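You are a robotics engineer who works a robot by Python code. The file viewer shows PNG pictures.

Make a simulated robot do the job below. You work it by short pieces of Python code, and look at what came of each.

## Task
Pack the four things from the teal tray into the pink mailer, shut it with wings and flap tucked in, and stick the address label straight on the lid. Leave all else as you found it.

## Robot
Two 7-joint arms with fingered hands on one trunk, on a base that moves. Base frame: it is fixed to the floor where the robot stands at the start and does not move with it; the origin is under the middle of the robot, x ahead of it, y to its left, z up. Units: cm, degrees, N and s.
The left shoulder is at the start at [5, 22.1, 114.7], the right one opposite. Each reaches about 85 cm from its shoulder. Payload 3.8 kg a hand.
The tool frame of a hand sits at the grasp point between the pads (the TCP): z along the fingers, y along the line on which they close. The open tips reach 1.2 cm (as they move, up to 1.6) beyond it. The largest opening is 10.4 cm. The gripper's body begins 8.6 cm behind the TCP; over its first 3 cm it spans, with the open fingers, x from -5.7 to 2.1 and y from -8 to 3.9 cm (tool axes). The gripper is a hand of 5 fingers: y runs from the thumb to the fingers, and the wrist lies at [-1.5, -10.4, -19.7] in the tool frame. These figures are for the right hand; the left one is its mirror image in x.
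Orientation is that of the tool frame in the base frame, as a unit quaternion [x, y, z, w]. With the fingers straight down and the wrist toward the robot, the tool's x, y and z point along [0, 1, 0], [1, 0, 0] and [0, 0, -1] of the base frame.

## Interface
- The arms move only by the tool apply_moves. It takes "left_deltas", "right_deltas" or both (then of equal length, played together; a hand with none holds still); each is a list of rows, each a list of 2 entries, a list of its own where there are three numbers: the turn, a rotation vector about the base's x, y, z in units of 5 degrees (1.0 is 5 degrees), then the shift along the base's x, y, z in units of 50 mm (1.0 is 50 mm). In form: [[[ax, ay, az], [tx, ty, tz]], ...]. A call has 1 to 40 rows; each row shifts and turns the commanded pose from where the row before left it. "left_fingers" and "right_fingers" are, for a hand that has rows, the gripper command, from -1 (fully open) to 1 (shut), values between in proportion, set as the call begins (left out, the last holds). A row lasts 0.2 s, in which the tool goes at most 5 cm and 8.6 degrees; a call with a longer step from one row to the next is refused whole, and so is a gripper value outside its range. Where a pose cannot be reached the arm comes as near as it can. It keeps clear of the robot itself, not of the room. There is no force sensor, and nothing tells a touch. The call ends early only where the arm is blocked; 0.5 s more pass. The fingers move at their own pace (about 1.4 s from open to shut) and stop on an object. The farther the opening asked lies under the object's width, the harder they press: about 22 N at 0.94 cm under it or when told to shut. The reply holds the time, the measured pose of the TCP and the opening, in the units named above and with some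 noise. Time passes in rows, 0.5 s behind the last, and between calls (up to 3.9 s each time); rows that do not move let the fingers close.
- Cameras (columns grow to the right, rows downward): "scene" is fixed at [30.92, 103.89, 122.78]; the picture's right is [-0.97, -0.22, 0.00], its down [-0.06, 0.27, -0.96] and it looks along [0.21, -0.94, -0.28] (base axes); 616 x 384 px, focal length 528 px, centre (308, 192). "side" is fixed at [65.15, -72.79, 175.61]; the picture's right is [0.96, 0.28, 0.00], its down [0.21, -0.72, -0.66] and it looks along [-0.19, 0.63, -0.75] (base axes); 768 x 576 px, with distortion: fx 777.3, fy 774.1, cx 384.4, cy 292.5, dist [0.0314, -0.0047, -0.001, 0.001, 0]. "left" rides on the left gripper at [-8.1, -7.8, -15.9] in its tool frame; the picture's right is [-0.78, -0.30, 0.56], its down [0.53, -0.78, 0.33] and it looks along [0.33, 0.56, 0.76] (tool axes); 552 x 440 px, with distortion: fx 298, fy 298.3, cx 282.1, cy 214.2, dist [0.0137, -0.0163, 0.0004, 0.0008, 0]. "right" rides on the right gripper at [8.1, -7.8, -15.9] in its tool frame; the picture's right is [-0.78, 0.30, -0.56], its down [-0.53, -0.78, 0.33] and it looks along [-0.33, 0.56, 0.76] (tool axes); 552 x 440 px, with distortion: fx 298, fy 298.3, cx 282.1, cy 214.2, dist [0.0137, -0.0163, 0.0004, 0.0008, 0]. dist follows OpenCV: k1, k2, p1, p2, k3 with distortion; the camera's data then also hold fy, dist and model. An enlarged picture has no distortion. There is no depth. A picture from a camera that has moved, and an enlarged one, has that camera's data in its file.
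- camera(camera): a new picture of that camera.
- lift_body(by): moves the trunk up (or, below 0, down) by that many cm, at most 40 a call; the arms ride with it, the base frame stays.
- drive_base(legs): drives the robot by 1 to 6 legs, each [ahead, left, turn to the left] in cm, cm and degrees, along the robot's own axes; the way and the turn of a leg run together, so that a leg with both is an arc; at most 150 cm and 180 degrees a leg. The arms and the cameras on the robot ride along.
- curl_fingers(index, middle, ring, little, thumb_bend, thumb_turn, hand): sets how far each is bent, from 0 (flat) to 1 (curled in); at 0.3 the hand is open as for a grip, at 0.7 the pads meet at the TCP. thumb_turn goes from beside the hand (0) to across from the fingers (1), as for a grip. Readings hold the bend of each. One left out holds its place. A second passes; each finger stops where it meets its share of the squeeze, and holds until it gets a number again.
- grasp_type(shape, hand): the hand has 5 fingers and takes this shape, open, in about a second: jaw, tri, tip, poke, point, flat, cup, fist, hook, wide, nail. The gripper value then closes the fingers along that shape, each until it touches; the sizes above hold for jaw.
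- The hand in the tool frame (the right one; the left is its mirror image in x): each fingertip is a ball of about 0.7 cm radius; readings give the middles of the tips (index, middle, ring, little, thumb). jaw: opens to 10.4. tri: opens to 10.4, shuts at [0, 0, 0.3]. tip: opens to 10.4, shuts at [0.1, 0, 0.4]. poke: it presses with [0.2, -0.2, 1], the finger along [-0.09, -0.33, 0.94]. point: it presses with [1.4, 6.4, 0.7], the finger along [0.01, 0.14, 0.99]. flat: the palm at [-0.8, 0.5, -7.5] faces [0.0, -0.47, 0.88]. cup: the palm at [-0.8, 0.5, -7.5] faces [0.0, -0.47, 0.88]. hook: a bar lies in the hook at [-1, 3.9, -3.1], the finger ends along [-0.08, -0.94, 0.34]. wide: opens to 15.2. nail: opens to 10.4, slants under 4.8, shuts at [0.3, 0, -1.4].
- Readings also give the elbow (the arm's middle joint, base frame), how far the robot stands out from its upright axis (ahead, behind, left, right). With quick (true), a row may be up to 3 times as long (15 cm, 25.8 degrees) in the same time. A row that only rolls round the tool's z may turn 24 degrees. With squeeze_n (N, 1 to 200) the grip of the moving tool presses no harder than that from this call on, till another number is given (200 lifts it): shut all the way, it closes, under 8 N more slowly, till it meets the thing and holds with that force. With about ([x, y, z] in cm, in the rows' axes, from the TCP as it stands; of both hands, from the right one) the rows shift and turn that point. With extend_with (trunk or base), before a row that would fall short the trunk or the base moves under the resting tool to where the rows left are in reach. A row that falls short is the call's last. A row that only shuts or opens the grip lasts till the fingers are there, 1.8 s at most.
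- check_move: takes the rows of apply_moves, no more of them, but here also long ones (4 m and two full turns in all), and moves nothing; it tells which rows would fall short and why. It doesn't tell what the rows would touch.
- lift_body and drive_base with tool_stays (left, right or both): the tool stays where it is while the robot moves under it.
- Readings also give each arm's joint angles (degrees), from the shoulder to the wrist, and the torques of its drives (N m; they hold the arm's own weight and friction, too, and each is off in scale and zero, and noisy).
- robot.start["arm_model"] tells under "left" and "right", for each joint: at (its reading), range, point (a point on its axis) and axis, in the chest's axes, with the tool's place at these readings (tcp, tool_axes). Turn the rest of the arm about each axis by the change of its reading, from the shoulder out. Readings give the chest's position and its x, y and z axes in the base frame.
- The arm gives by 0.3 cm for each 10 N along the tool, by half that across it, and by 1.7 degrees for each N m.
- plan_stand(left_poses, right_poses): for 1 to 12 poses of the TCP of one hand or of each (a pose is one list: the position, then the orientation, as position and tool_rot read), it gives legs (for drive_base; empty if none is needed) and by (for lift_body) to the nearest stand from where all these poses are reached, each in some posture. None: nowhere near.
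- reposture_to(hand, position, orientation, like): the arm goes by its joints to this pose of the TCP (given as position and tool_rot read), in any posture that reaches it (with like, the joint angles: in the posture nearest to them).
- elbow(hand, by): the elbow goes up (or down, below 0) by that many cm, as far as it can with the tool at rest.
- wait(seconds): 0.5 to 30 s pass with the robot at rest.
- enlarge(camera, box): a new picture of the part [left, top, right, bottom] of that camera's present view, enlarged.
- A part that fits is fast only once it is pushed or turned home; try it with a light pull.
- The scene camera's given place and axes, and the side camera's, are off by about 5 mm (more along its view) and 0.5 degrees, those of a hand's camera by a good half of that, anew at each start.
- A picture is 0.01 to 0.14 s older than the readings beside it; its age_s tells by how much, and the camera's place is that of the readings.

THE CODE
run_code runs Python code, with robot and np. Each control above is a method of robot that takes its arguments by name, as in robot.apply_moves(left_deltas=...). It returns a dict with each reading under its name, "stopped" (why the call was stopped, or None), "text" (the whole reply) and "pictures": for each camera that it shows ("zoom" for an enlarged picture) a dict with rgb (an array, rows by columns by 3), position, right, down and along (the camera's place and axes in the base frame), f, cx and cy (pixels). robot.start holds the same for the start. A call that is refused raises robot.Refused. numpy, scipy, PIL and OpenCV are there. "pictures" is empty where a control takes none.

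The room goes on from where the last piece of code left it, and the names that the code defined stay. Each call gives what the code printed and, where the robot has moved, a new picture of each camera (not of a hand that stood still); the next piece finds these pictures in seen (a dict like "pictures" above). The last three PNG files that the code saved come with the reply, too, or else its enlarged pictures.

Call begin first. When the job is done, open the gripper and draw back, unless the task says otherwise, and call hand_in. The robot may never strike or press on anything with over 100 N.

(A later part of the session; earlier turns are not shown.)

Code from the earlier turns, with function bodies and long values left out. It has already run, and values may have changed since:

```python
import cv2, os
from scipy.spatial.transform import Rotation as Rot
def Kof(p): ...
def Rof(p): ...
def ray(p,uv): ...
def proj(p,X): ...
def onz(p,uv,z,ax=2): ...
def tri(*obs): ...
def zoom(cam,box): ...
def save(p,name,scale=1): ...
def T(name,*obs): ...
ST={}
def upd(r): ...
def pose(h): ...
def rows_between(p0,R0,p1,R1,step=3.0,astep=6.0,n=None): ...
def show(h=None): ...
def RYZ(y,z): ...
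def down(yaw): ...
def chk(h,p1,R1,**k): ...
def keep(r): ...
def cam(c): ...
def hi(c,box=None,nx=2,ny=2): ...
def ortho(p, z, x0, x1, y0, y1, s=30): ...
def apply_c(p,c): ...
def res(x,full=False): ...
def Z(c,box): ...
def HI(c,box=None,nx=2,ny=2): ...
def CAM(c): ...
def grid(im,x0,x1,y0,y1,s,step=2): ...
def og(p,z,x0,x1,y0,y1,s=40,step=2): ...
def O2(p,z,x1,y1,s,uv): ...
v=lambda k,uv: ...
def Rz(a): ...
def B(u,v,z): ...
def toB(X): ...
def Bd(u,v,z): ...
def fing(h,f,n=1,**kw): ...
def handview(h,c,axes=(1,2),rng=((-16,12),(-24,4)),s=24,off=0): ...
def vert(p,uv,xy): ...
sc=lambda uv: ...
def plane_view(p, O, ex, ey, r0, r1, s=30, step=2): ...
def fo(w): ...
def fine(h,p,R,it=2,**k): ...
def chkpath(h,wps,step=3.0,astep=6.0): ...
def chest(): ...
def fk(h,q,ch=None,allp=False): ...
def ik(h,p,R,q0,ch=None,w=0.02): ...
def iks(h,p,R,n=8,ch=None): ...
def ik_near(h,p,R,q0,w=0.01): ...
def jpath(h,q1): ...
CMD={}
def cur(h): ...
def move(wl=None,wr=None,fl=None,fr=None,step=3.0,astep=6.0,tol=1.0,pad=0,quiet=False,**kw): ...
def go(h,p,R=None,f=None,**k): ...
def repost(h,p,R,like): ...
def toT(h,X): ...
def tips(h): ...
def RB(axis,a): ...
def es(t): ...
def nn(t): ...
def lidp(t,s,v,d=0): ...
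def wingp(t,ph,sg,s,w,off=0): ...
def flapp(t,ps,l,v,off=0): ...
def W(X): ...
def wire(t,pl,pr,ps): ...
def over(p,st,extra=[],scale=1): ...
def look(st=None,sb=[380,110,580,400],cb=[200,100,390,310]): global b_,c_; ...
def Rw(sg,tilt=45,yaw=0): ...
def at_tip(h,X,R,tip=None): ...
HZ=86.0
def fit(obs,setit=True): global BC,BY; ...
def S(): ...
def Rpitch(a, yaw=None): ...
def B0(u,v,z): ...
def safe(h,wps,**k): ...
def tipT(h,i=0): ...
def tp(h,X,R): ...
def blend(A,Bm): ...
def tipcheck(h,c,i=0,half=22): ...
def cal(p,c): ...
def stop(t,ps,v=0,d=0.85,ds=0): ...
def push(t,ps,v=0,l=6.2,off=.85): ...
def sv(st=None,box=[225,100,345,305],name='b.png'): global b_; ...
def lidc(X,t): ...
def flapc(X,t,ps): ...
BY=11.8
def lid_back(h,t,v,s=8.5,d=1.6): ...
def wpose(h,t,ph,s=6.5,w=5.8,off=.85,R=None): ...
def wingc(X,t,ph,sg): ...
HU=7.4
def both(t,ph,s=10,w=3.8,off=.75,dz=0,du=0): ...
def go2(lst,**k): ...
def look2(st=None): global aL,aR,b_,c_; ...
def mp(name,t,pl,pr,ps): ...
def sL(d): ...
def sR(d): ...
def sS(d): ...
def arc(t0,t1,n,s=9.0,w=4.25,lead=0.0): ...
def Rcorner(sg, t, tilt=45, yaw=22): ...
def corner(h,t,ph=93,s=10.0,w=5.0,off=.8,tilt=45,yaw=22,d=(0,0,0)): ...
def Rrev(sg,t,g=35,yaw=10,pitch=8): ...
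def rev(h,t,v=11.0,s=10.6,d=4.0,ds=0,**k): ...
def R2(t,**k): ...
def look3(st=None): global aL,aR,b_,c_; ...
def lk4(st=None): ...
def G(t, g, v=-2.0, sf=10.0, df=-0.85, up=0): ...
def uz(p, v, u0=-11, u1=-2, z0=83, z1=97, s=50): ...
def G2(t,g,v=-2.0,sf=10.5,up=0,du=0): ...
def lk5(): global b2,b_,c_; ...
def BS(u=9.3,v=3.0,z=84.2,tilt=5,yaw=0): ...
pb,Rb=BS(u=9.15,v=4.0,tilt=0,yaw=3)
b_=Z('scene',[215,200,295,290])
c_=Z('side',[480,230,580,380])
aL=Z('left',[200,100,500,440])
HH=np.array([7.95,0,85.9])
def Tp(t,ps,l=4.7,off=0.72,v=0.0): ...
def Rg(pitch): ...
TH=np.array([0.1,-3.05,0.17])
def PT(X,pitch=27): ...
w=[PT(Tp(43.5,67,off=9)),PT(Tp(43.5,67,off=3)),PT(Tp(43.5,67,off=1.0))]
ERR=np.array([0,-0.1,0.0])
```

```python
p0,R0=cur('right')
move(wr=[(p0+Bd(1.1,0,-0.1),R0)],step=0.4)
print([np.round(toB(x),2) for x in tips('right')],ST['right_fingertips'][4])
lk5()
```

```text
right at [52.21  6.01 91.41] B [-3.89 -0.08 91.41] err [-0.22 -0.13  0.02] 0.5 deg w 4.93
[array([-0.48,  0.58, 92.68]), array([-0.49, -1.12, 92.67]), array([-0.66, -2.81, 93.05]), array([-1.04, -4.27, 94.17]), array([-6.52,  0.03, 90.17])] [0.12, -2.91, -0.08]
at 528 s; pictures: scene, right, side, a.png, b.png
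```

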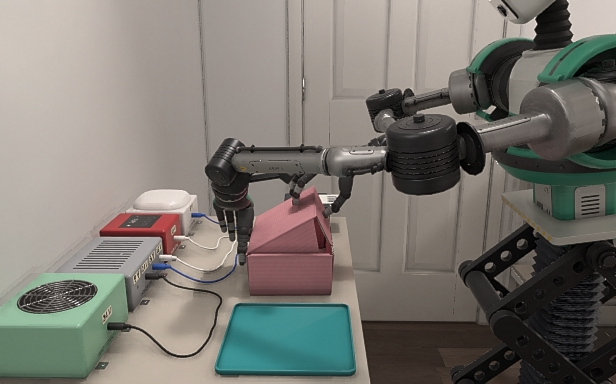

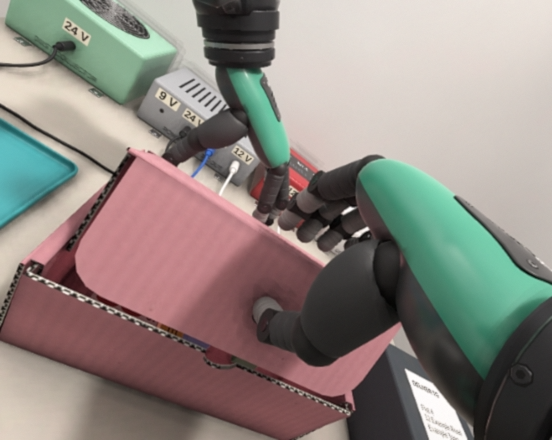

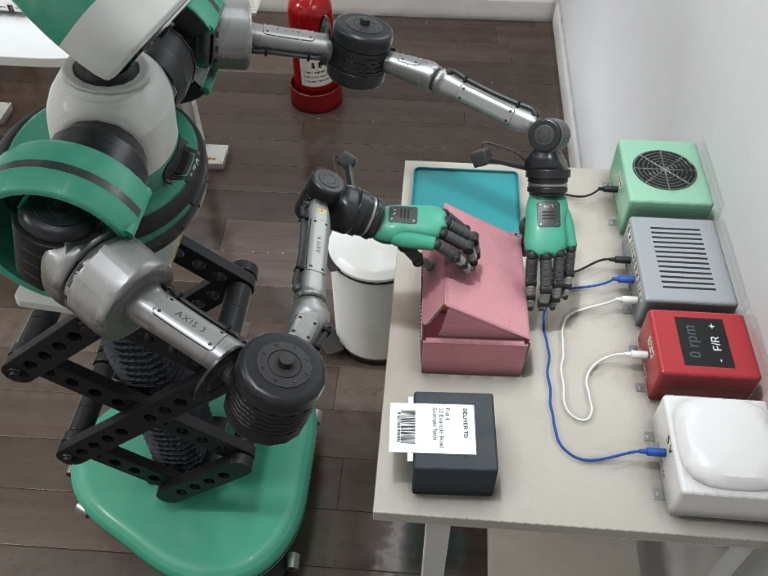

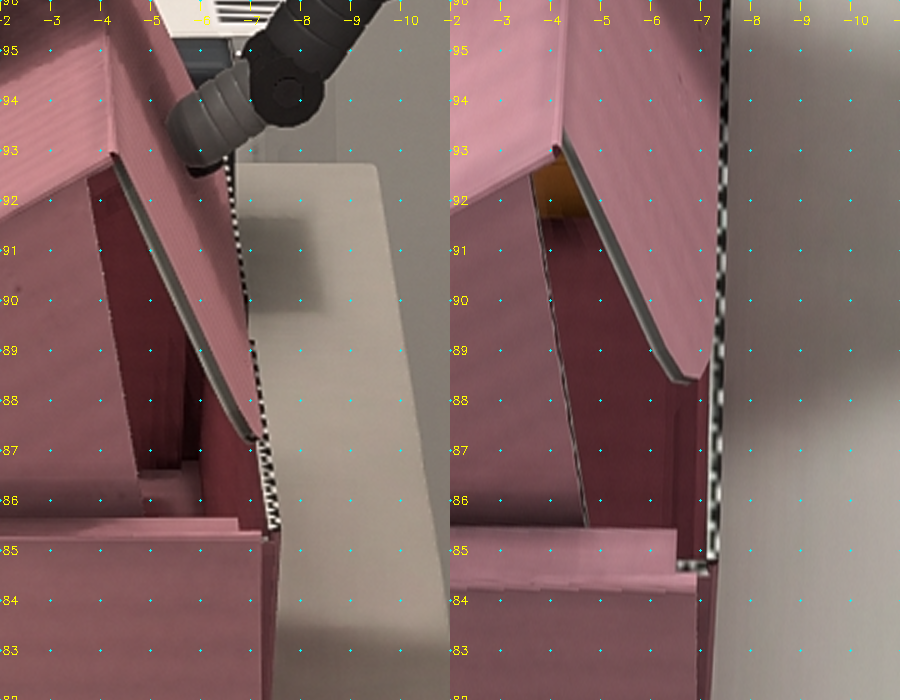

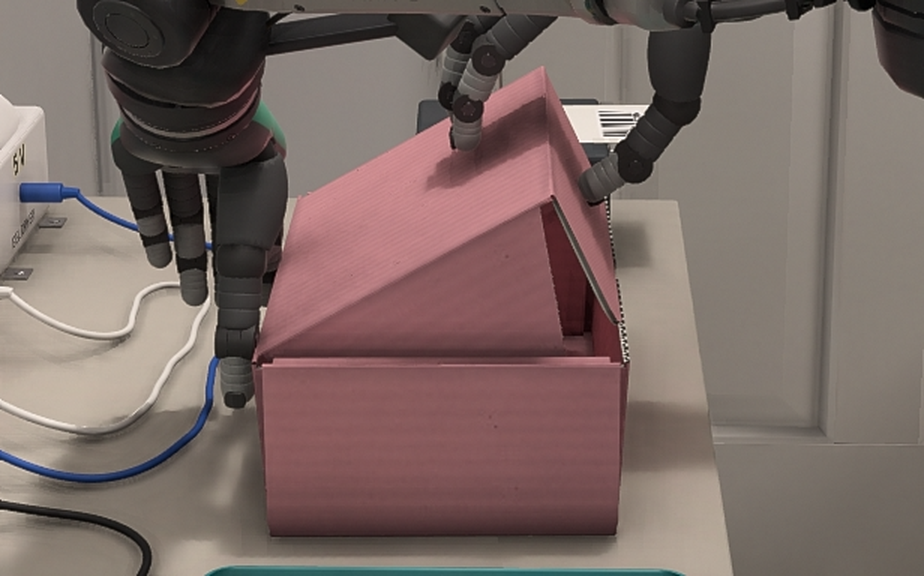

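```python
p0,R0=cur('right')
move(wr=[(p0+Bd(0.17,0,-0.1),R0),(p0+Bd(0.0,0,-1.0),R0),(p0+Bd(-0.35,0,-2.1),R0)],step=0.4)
print([np.round(toB(x),2) for x in tips('right')],ST['right_fingertips'][4])
lk5()
```

```text
right at [51.98  5.97 89.39] B [-4.12 -0.07 89.39] err [-0.11 -0.1   0.1 ] 0.4 deg w 4.81
[array([-0.72,  0.59, 90.68]), array([-0.72, -1.11, 90.66]), array([-0.9 , -2.8 , 91.04]), array([-1.28, -4.26, 92.16]), array([-6.54,  0.08, 88.13])] [0.16, -2.73, 0.03]
at 534 s; pictures: scene, right, side, a.png, b.png
```

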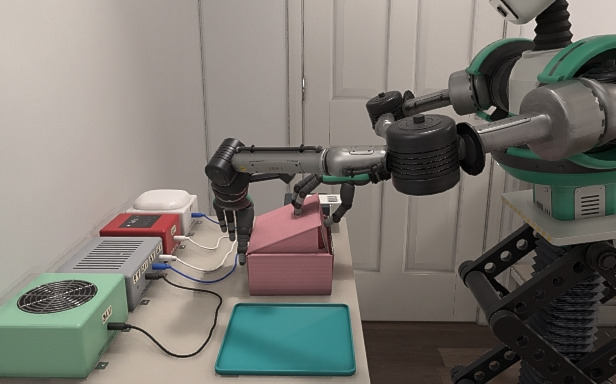

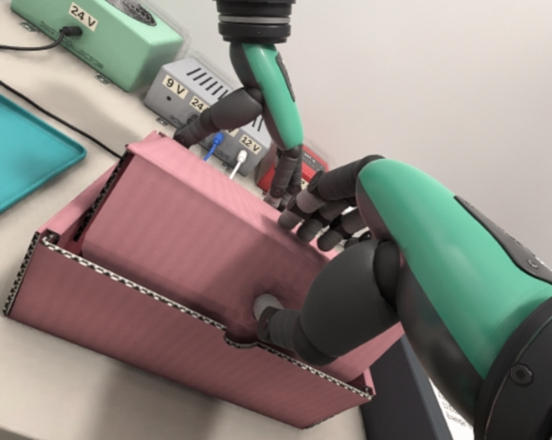

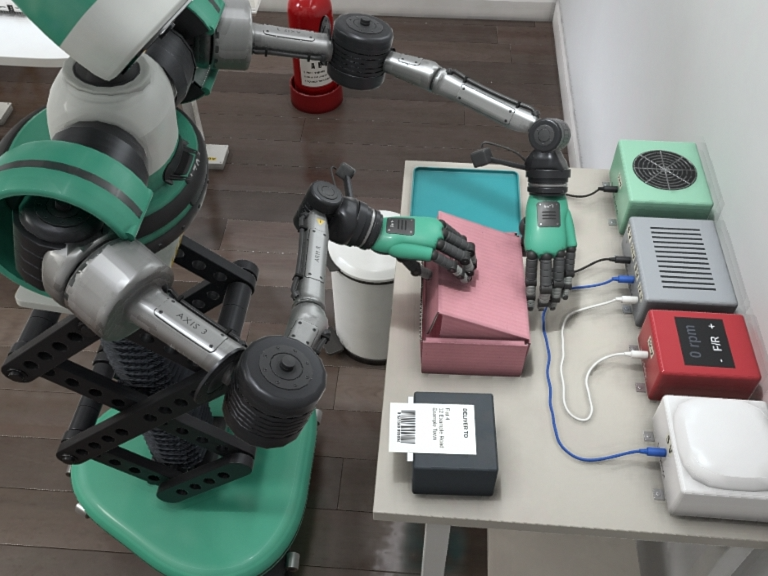

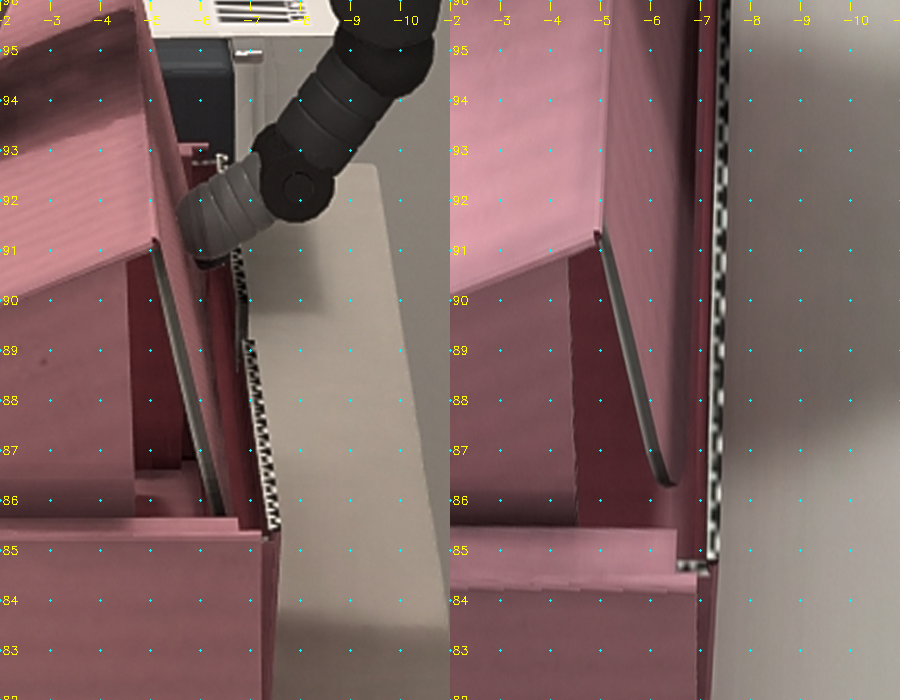

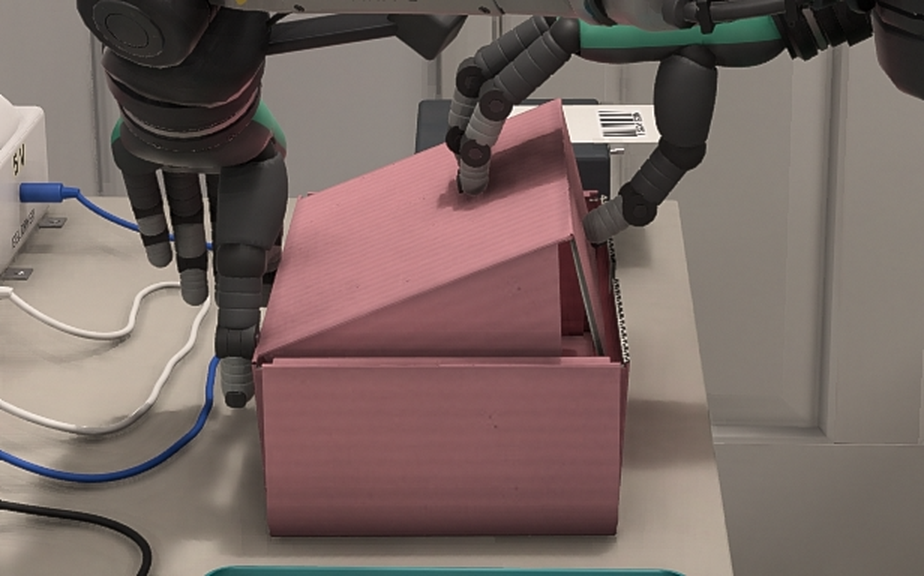

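```python
FT=np.array([0,3.61,0.40])
HH=np.array([8.35,0,85.9])
def PF(t,pitch,s=10.0,off=0.85,v=-0.1):
    R=Rg(pitch);X=HH+s*es(t)-off*nn(t)+[0,v,0]
    return (W(X)-R.apply(FT)-np.array([-0.1,-0.1,0.05]),R)
print(PF(21.5,27,s=10.15,off=1.1)[0],cur('right')[0])
w=[PF(20.5,20,s=10.15),PF(19,8),PF(17,-6),PF(12,-8),PF(6,-8),PF(1.5,-8)]
chkpath('right',w)
move(wr=w,step=0.8,astep=5)
print([np.round(toB(x),2) for x in tips('right')],ST['right_fingertips'])
lk5()
```

```text
[52.12  6.05 89.31] [52.09  6.07 89.29]
10 every row is in reach
right at [51.13  5.76 87.74] B [-5.   -0.09 87.74] err [ 0.04 -0.05 -0.12] 0.1 deg w 4.61
[array([-1.46,  0.56, 86.86]), array([-1.49, -1.14, 86.99]), array([-1.42, -2.83, 87.24]), array([-1.1 , -4.3 , 88.38]), array([-7.4 ,  0.08, 88.2 ])] [[0.65, 3.62, 0.39], [-1.05, 3.58, 0.26], [-2.74, 3.61, 0.0], [-4.21, 3.77, -1.17], [0.17, -2.44, -0.13]]
at 541 s; pictures: scene, right, left, side, a.png, b.png
```

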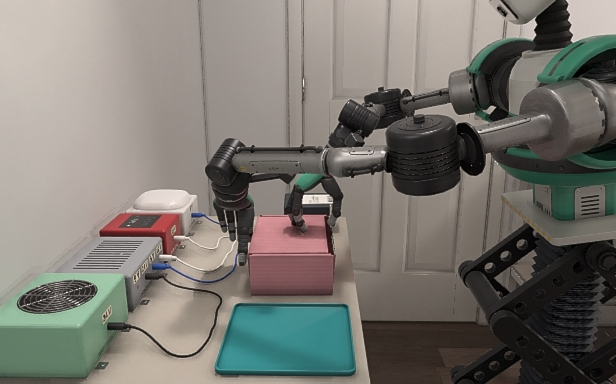

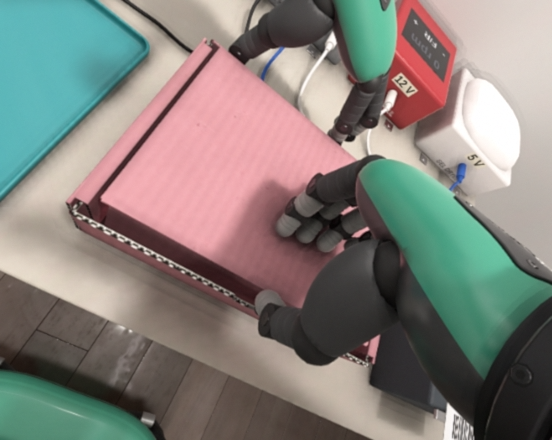

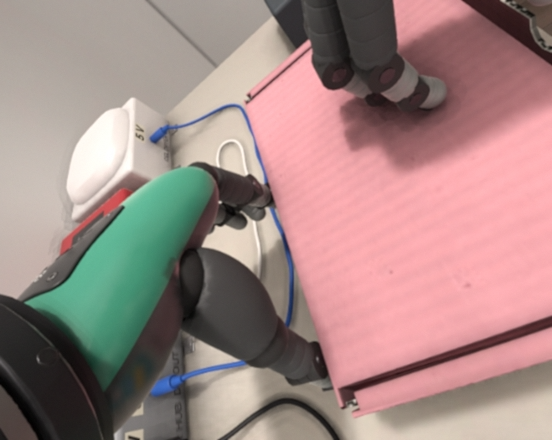

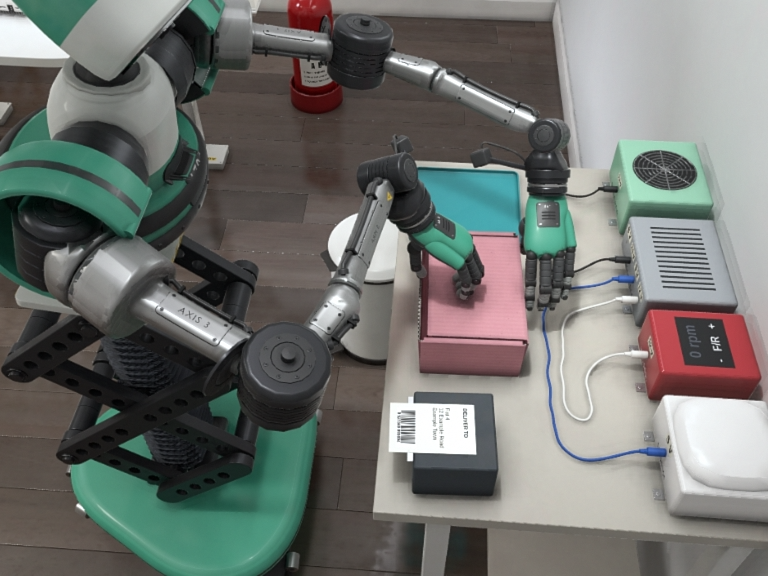

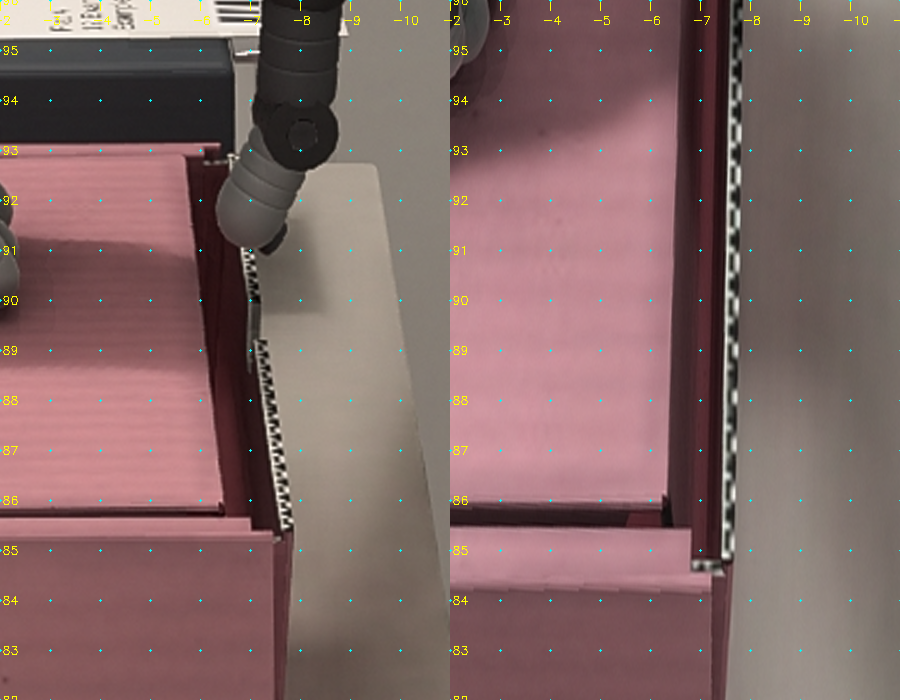

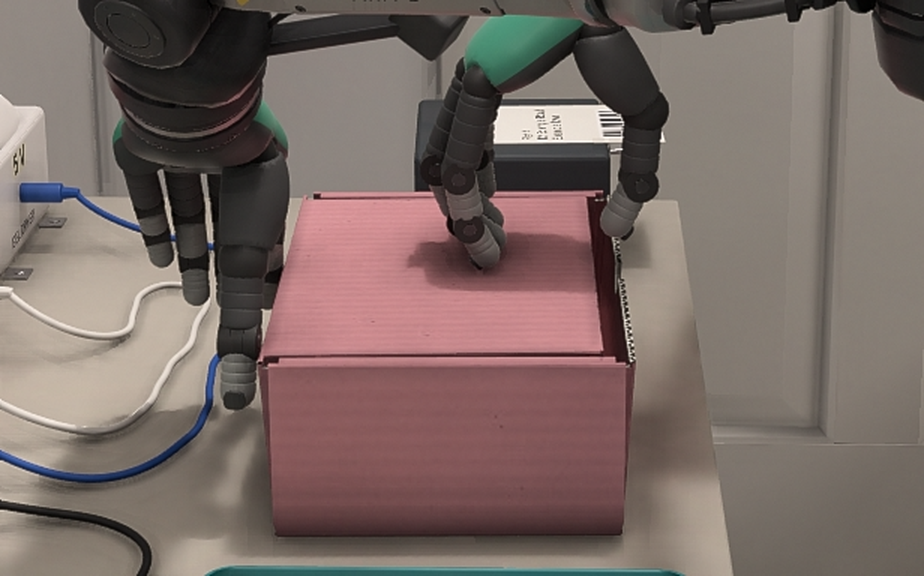

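```python
p0,R0=cur('right')
move(wr=[(p0+Bd(0,0,-0.45),R0)],step=0.2)
print([np.round(toB(x),2) for x in tips('right')],ST['right_fingertips'],ST['right_joint torques'])
upd(robot.wait(seconds=20))
lk5()
aR=Z('right',[40,20,400,380]);save(aR,'c.png',1.5)
```

```text
right at [51.26  5.73 87.53] B [-4.88 -0.14 87.53] err [ 0.17 -0.08  0.12] 0.2 deg w 4.46
[array([-1.47,  0.43, 86.63]), array([-1.54, -1.26, 86.65]), array([-1.3 , -2.88, 87.03]), array([-0.98, -4.36, 88.16]), array([-7.28,  0.02, 87.99])] [[0.57, 3.5, 0.42], [-1.12, 3.43, 0.41], [-2.74, 3.61, 0.0], [-4.21, 3.77, -1.17], [0.17, -2.44, -0.13]] [12.99, 0.25, 5.06, 3.11, -0.54, -0.23, -0.05]
at 568 s; pictures: scene, right, side, a.png, b.png, c.png
```

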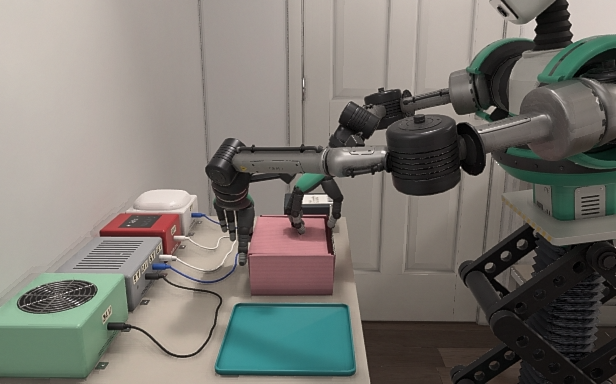

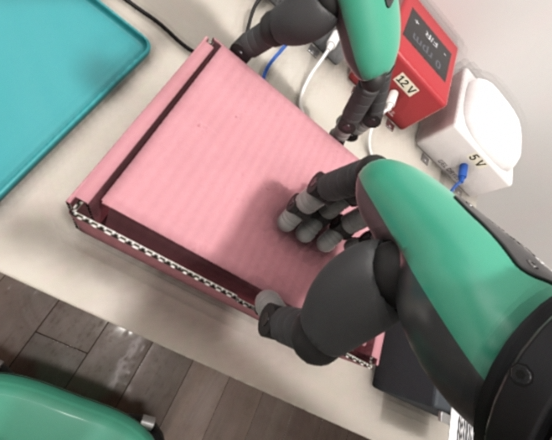

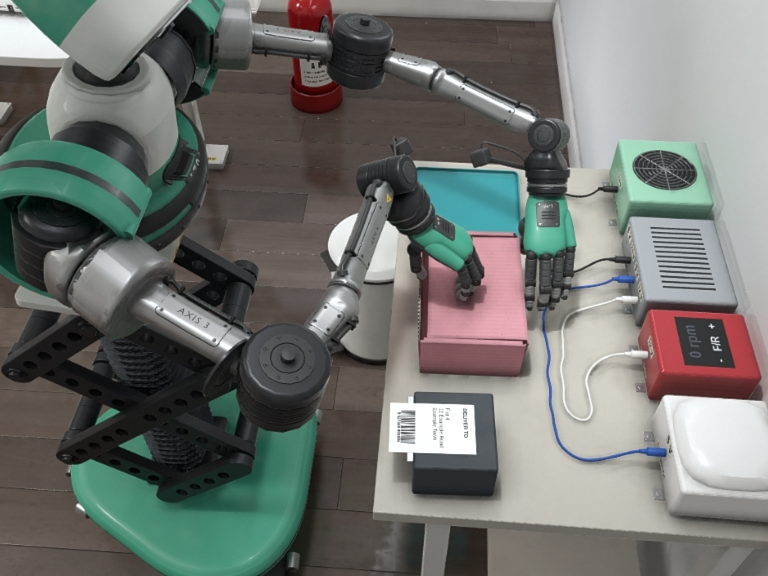

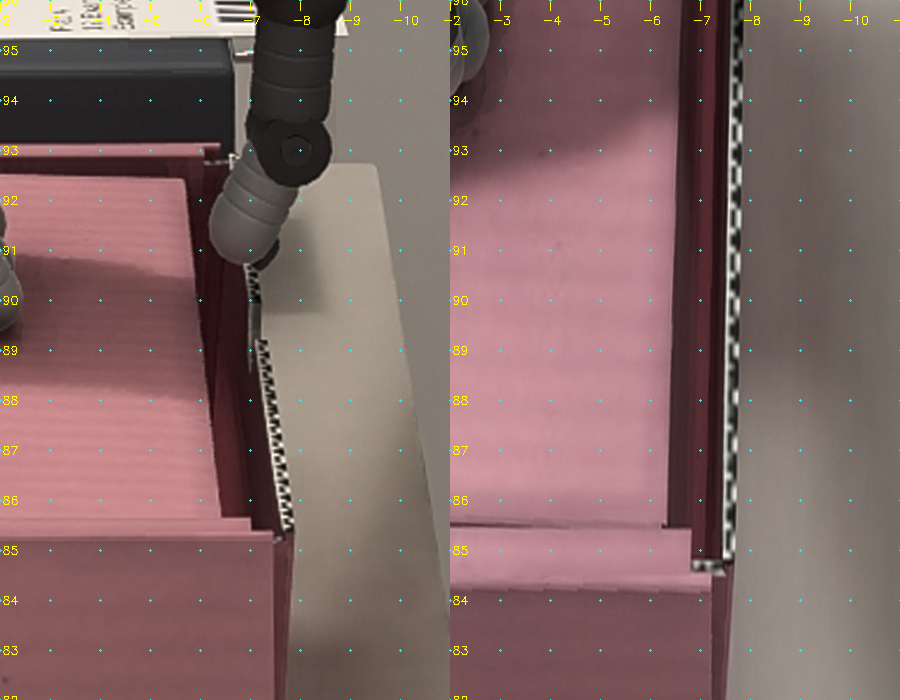

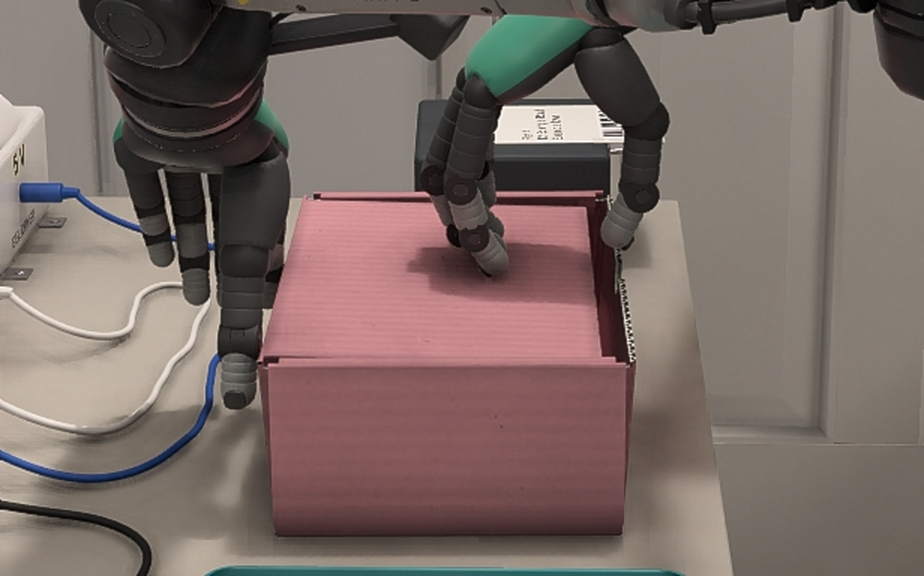

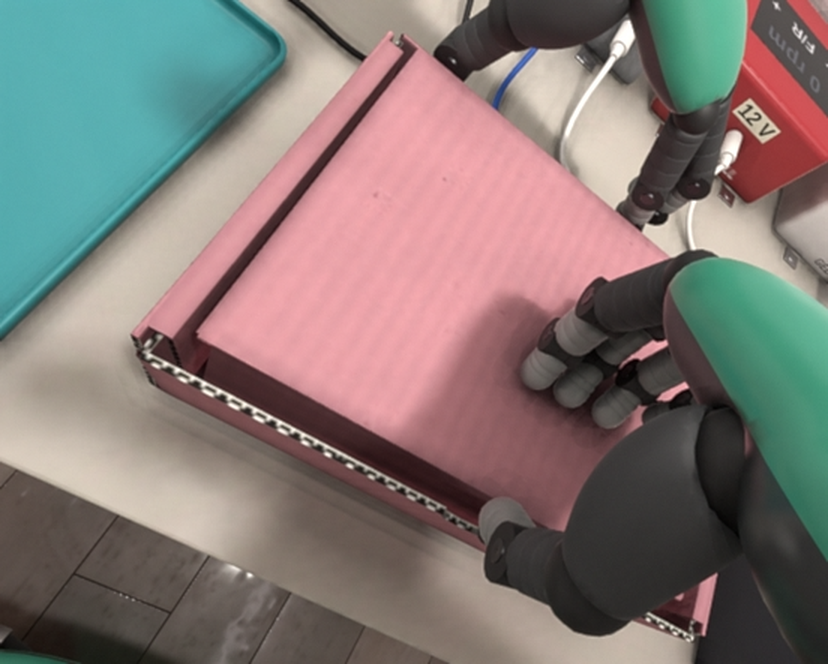

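```python
p0,R0=cur('right')
move(wr=[(p0+Bd(0,0,1.5),R0)],step=0.15)
move(wr=[(p0+Bd(0,0,7),R0)],step=1.5)
lk5()
aR=Z('right',[40,20,400,380]);save(aR,'c.png',1.5)
```

```text
right at [51.11  5.74 88.76] B [-5.02 -0.1  88.76] err [ 0.02 -0.07 -0.15] 0.1 deg w 4.59
right at [51.02  5.75 94.5 ] B [-5.11 -0.07 94.5 ] err [-0.07 -0.06  0.09] 0.1 deg w 4.59
at 578 s; pictures: scene, right, side, a.png, b.png, c.png
```

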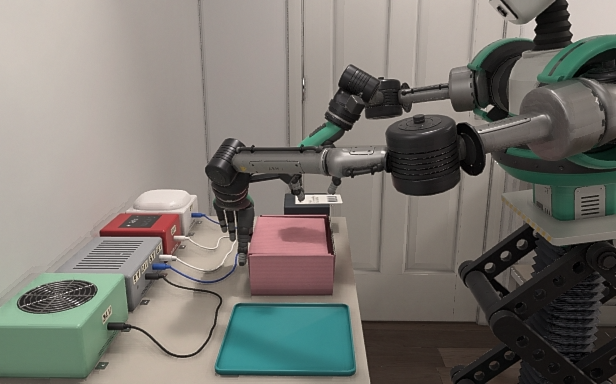

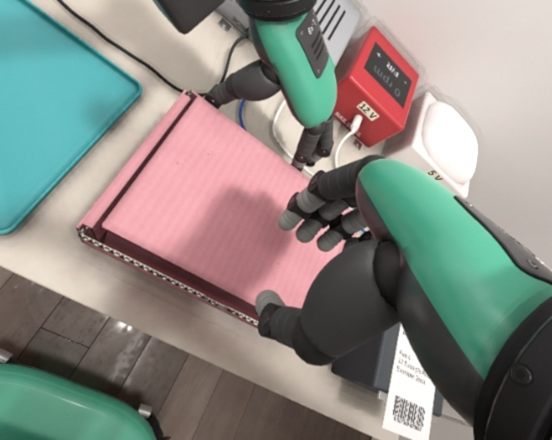

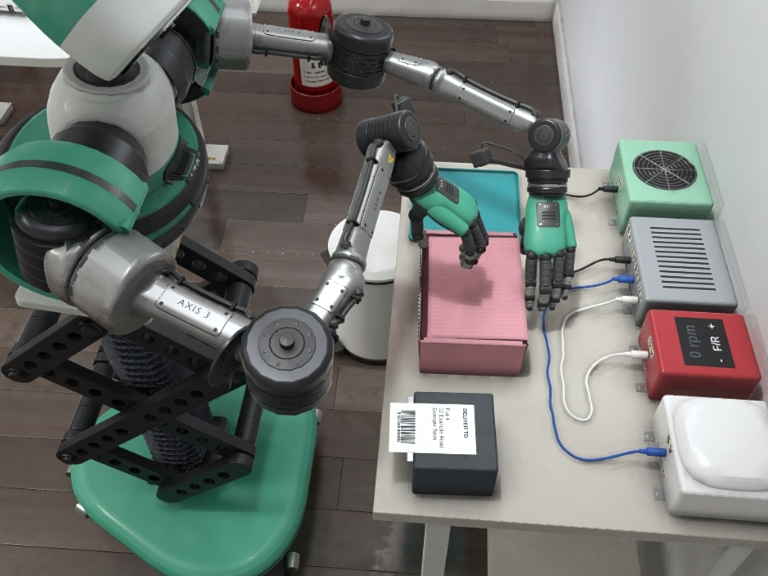

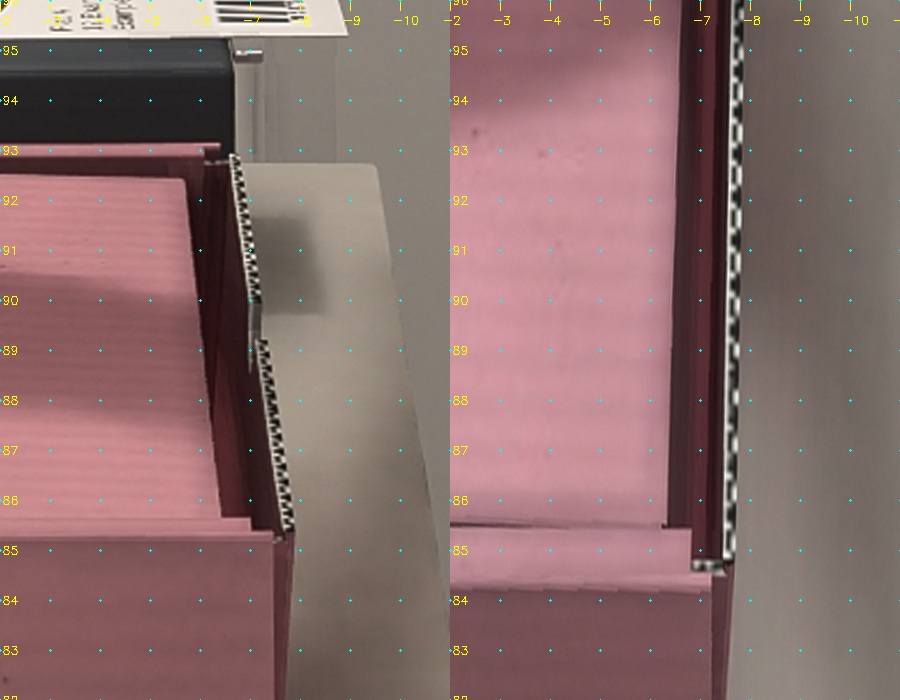

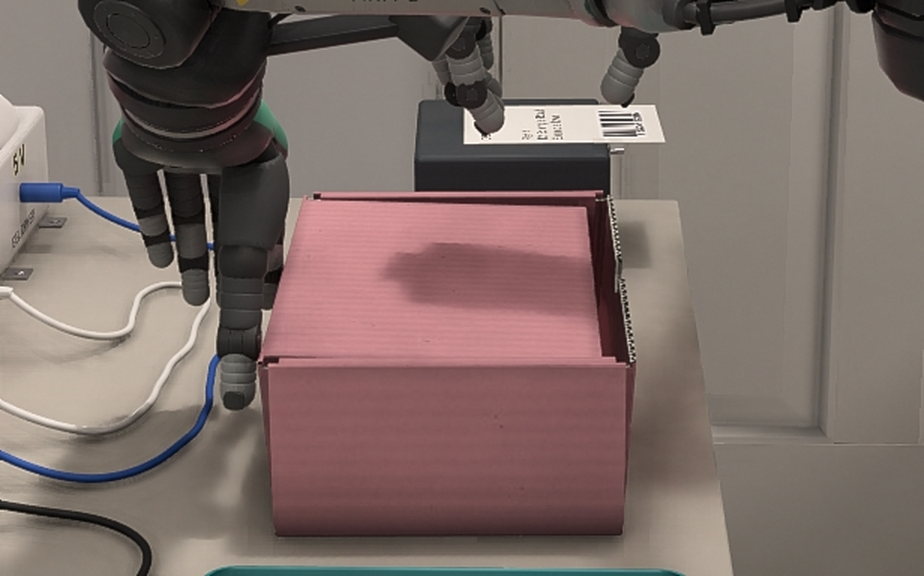

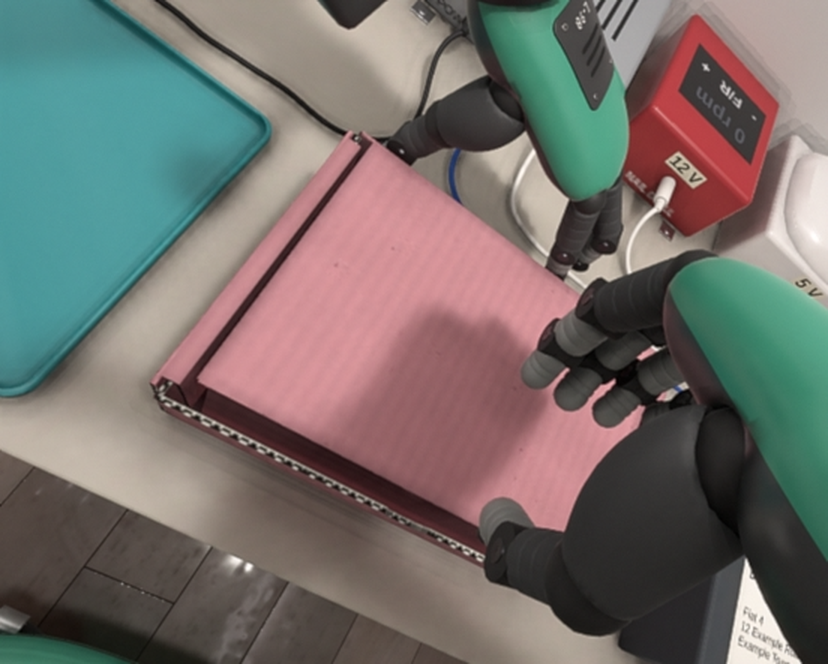

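```python
p0,R0=cur('left')
safe('left',[(p0+Bd(1.2,0,0.5),R0),(p0+Bd(1.2,0,14),R0),(p0+Bd(-8,20,22),R0)])
a=Z('side',[370,380,510,510]);b=Z('scene',[275,180,355,225])
save(a,'a.png');save(b,'b.png',1.5)
show()
```

```text
14 every row is in reach
left at [ 52.24  30.73 106.22] B [  1.64  24.01 106.22] err [-0.11 -0.01  0.02] 0.2 deg w 9.62
left [ 52.24  30.73 106.22] y [ 0.27 -0.96  0.  ] z [ 0. -0. -1.] w 9.62 q [101.7, 54.6, -75.5, 77.9, 120.7, -88.2, -58.0] elb [19.42, 44.99, 116.14]
right [51.15  5.65 94.42] y [ 0.97  0.22 -0.14] z [-0.14 -0.03 -0.99] w 4.59 q [86.1, 28.1, -76.0, 110.8, 54.2, -94.8, 75.3] elb [42.43, -29.65, 109.22]
at 584 s; pictures: scene, left, side, a.png, b.png
```

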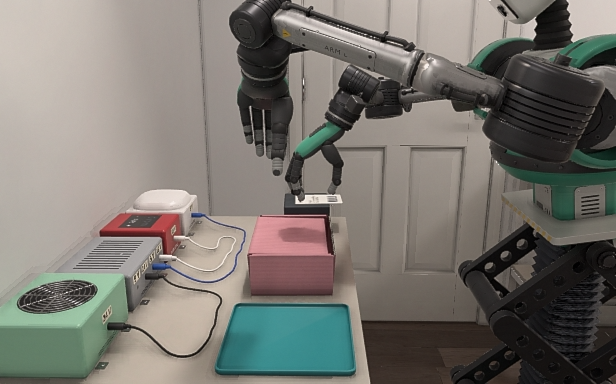

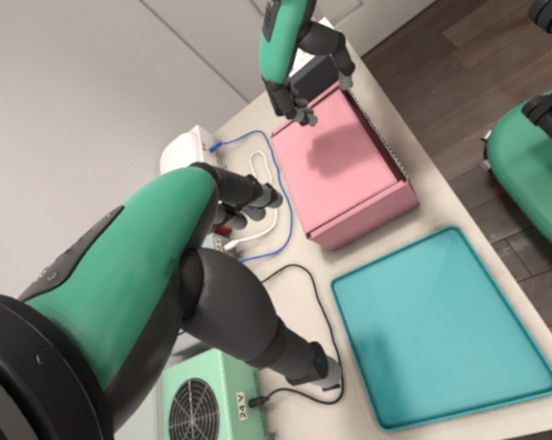

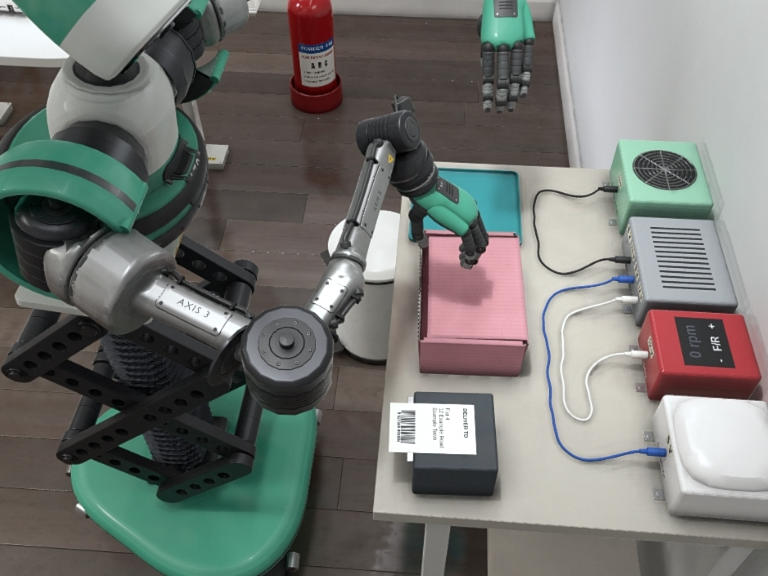

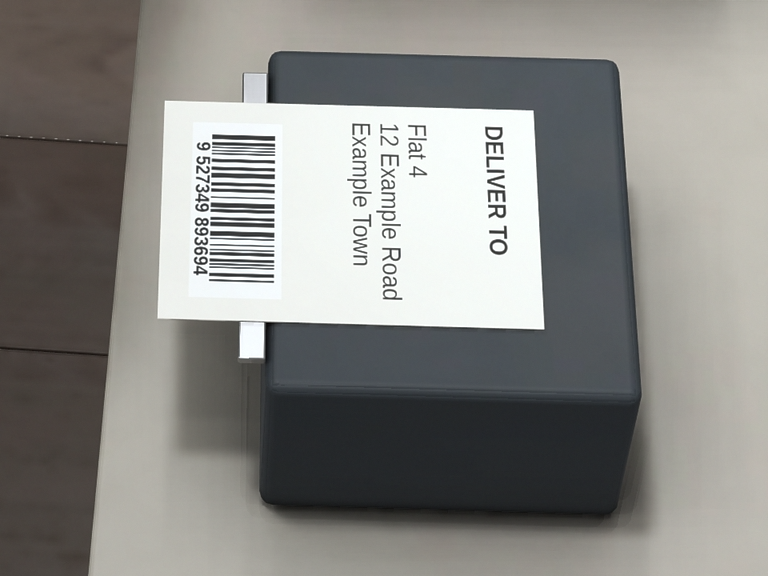

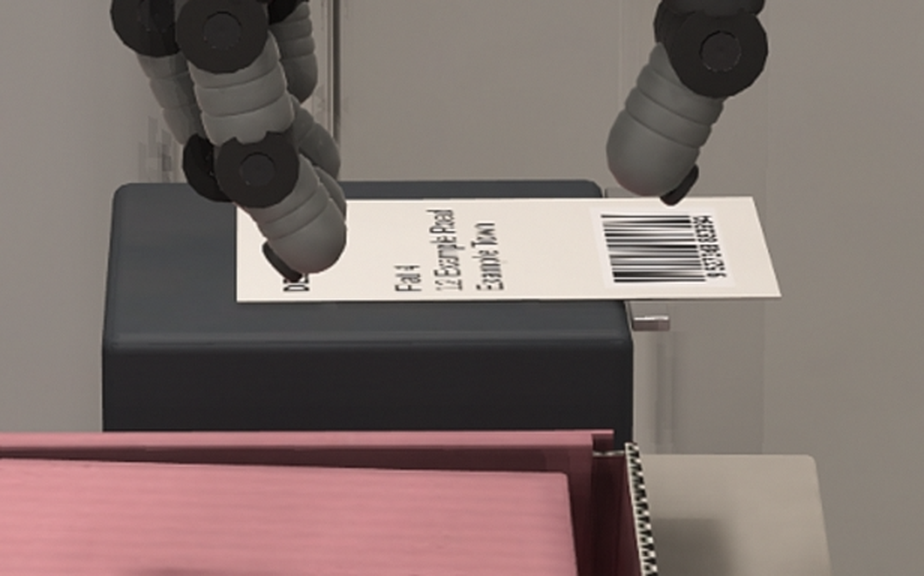

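```python
upd(robot.grasp_type(shape='jaw',hand='right'))
Rv=Rg(0)
safe('right',[(np.array([53,-5,102]),Rv),(np.array([55.5,-27.5,99]),Rv)])
V1=Z('right',[30,110,290,370])
safe('right',[(np.array([49.5,-30,95]),Rg(25))])
V2=Z('right',[30,60,330,360])
save(V1,'a.png',1.5);save(V2,'b.png',1.5)
show()
```

```text
13 every row is in reach
right at [ 55.46 -27.57  98.79] B [ -8.18 -33.55  98.79] err [-0.04 -0.07 -0.21] 0.3 deg w 9.66
5 right hand would fall short: row 4, 5 (row 4: joint 4 at its end (1 is at the shoulder); short by 1.3 cm and 4.0 degrees; the last pose is in reach with the trunk moved by 5.0 cm; with extend_with the robot looks for a place from which the rows are in reach)
Traceback (most recent call last):
  File "code121", line 5, in <module>
    safe('right',[(np.array([49.5,-30,95]),Rg(25))])
    ~~~~^^^^^^^^^^^^^^^^^^^^^^^^^^^^^^^^^^^^^^^^^^^^
  File "code48", line 4, in safe
    if 'every row' not in t: raise RuntimeError('not in reach')
                             ^^^^^^^^^^^^^^^^^^^^^^^^^^^^^^^^^^
RuntimeError: not in reach
at 592 s; pictures: scene, right, side, 783_zoom.png
```

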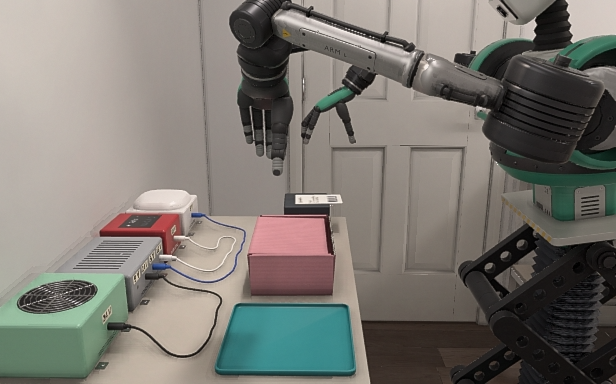

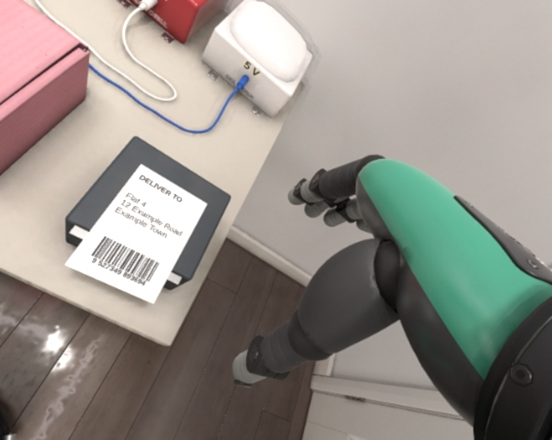

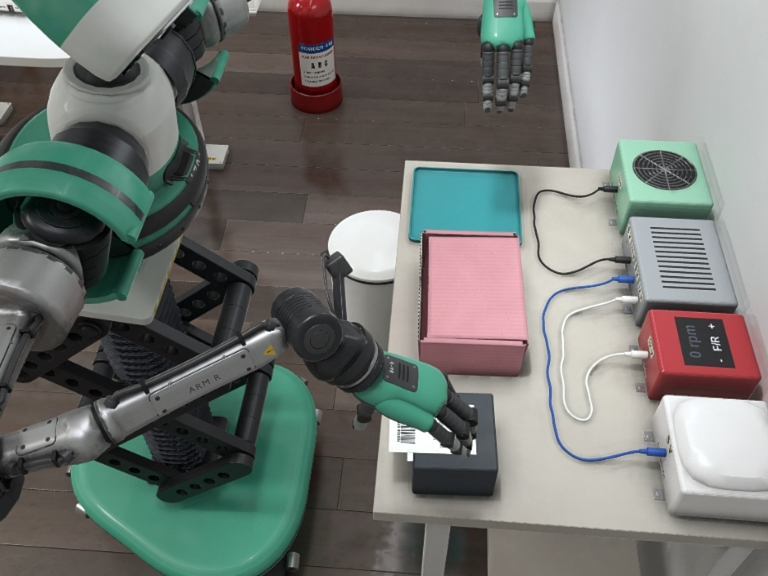

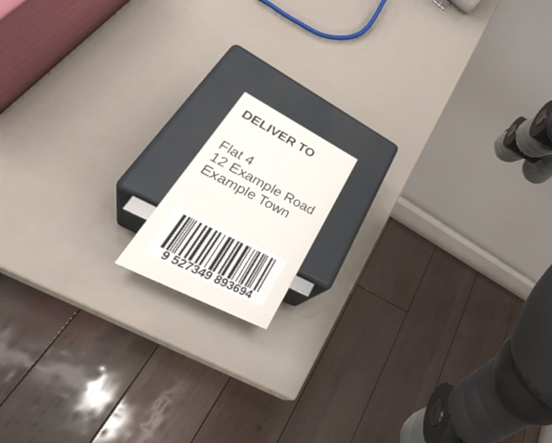

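```python
def quad(p,thr=None,approx=None):
    im=p['rgb'];g=im.min(2).astype(np.float32)
    m=(g>200).astype(np.uint8)
    n,lab,st,_=cv2.connectedComponentsWithStats(m)
    k=1+np.argmax(st[1:,4]);cs,_=cv2.findContours((lab==k).astype(np.uint8),cv2.RETR_EXTERNAL,cv2.CHAIN_APPROX_NONE)
    c=max(cs,key=len)[:,0].astype(float)
    A=np.array(approx,float);L=[]
    for i in range(4):
        a,b=A[i],A[(i+1)%4];d=(b-a)/np.linalg.norm(b-a);nn_=np.array([-d[1],d[0]])
        s=(c-a)@d;e=(c-a)@nn_;sel=(s>4)&(s<np.linalg.norm(b-a)-4)&(abs(e)<6)
        vx,vy,x0,y0=cv2.fitLine(c[sel].astype(np.float32),cv2.DIST_HUBER,0.5,.01,.01)[:,0]
        ctr=A.mean(0);nrm=np.array([-vy,vx]);nrm*=np.sign((np.array([x0,y0])-ctr)@nrm)
        L.append((nrm,nrm@[x0,y0]+0.5))
    return np.array([np.linalg.solve([L[i-1][0],L[i][0]],[L[i-1][1],L[i][1]]) for i in range(4)])
LA=np.array([[49.7,-17.0,86.3],[51.7,-24.1,86.3],[62.5,-21.5,86.3],[60.6,-14.2,86.3]])
q1=quad(V1,approx=[(115,263),(266,329),(357,159),(245,92)]);print(q1,[np.round(onz(V1,q,86.3),2) for q in q1])
safe('right',[(np.array([57,-39,96]),Rz(25)*Rg(0))])
def boxof(cam,X,m=25):
    uv=proj(CAM(cam),X);c=(uv.max(0)+uv.min(0))/2;h=(uv.max(0)-uv.min(0)).max()/2+m
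    return [int(max(0,c[0]-h)),int(max(0,c[1]-h)),int(min(552,c[0]+h)),int(min(440,c[1]+h))]
V2=Z('right',boxof('right',LA))
save(V2,'b.png',1)
print(proj(V2,LA))
show()
```

```text
[[113.92 262.43]
 [265.85 328.85]
 [356.83 159.17]
 [244.53  91.51]] [array([ 49.77, -17.04,  86.3 ]), array([ 51.62, -24.24,  86.3 ]), array([ 62.43, -21.48,  86.3 ]), array([ 60.58, -14.28,  86.3 ])]
5 every row is in reach
right at [ 57.04 -39.01  95.92] B [ -9.19 -45.05  95.92] err [ 0.04 -0.01 -0.08] 0.3 deg w 9.66
[[ 73.76 164.04]
 [203.49 320.58]
 [421.4  243.85]
 [327.53 118.51]]
left [ 52.29  30.77 106.33] y [ 0.27 -0.96 -0.  ] z [-0. -0. -1.] w 9.62 q [102.0, 54.5, -75.4, 77.8, 120.7, -88.5, -57.8] elb [19.33, 44.9, 116.01]
right [ 57.04 -39.01  95.92] y [0.79 0.61 0.  ] z [ 0.  0. -1.] w 9.66 q [80.1, 101.7, -72.0, 106.2, 109.1, -54.8, -26.5] elb [17.39, -53.26, 115.9]
at 597 s; pictures: scene, right, side, b.png
```

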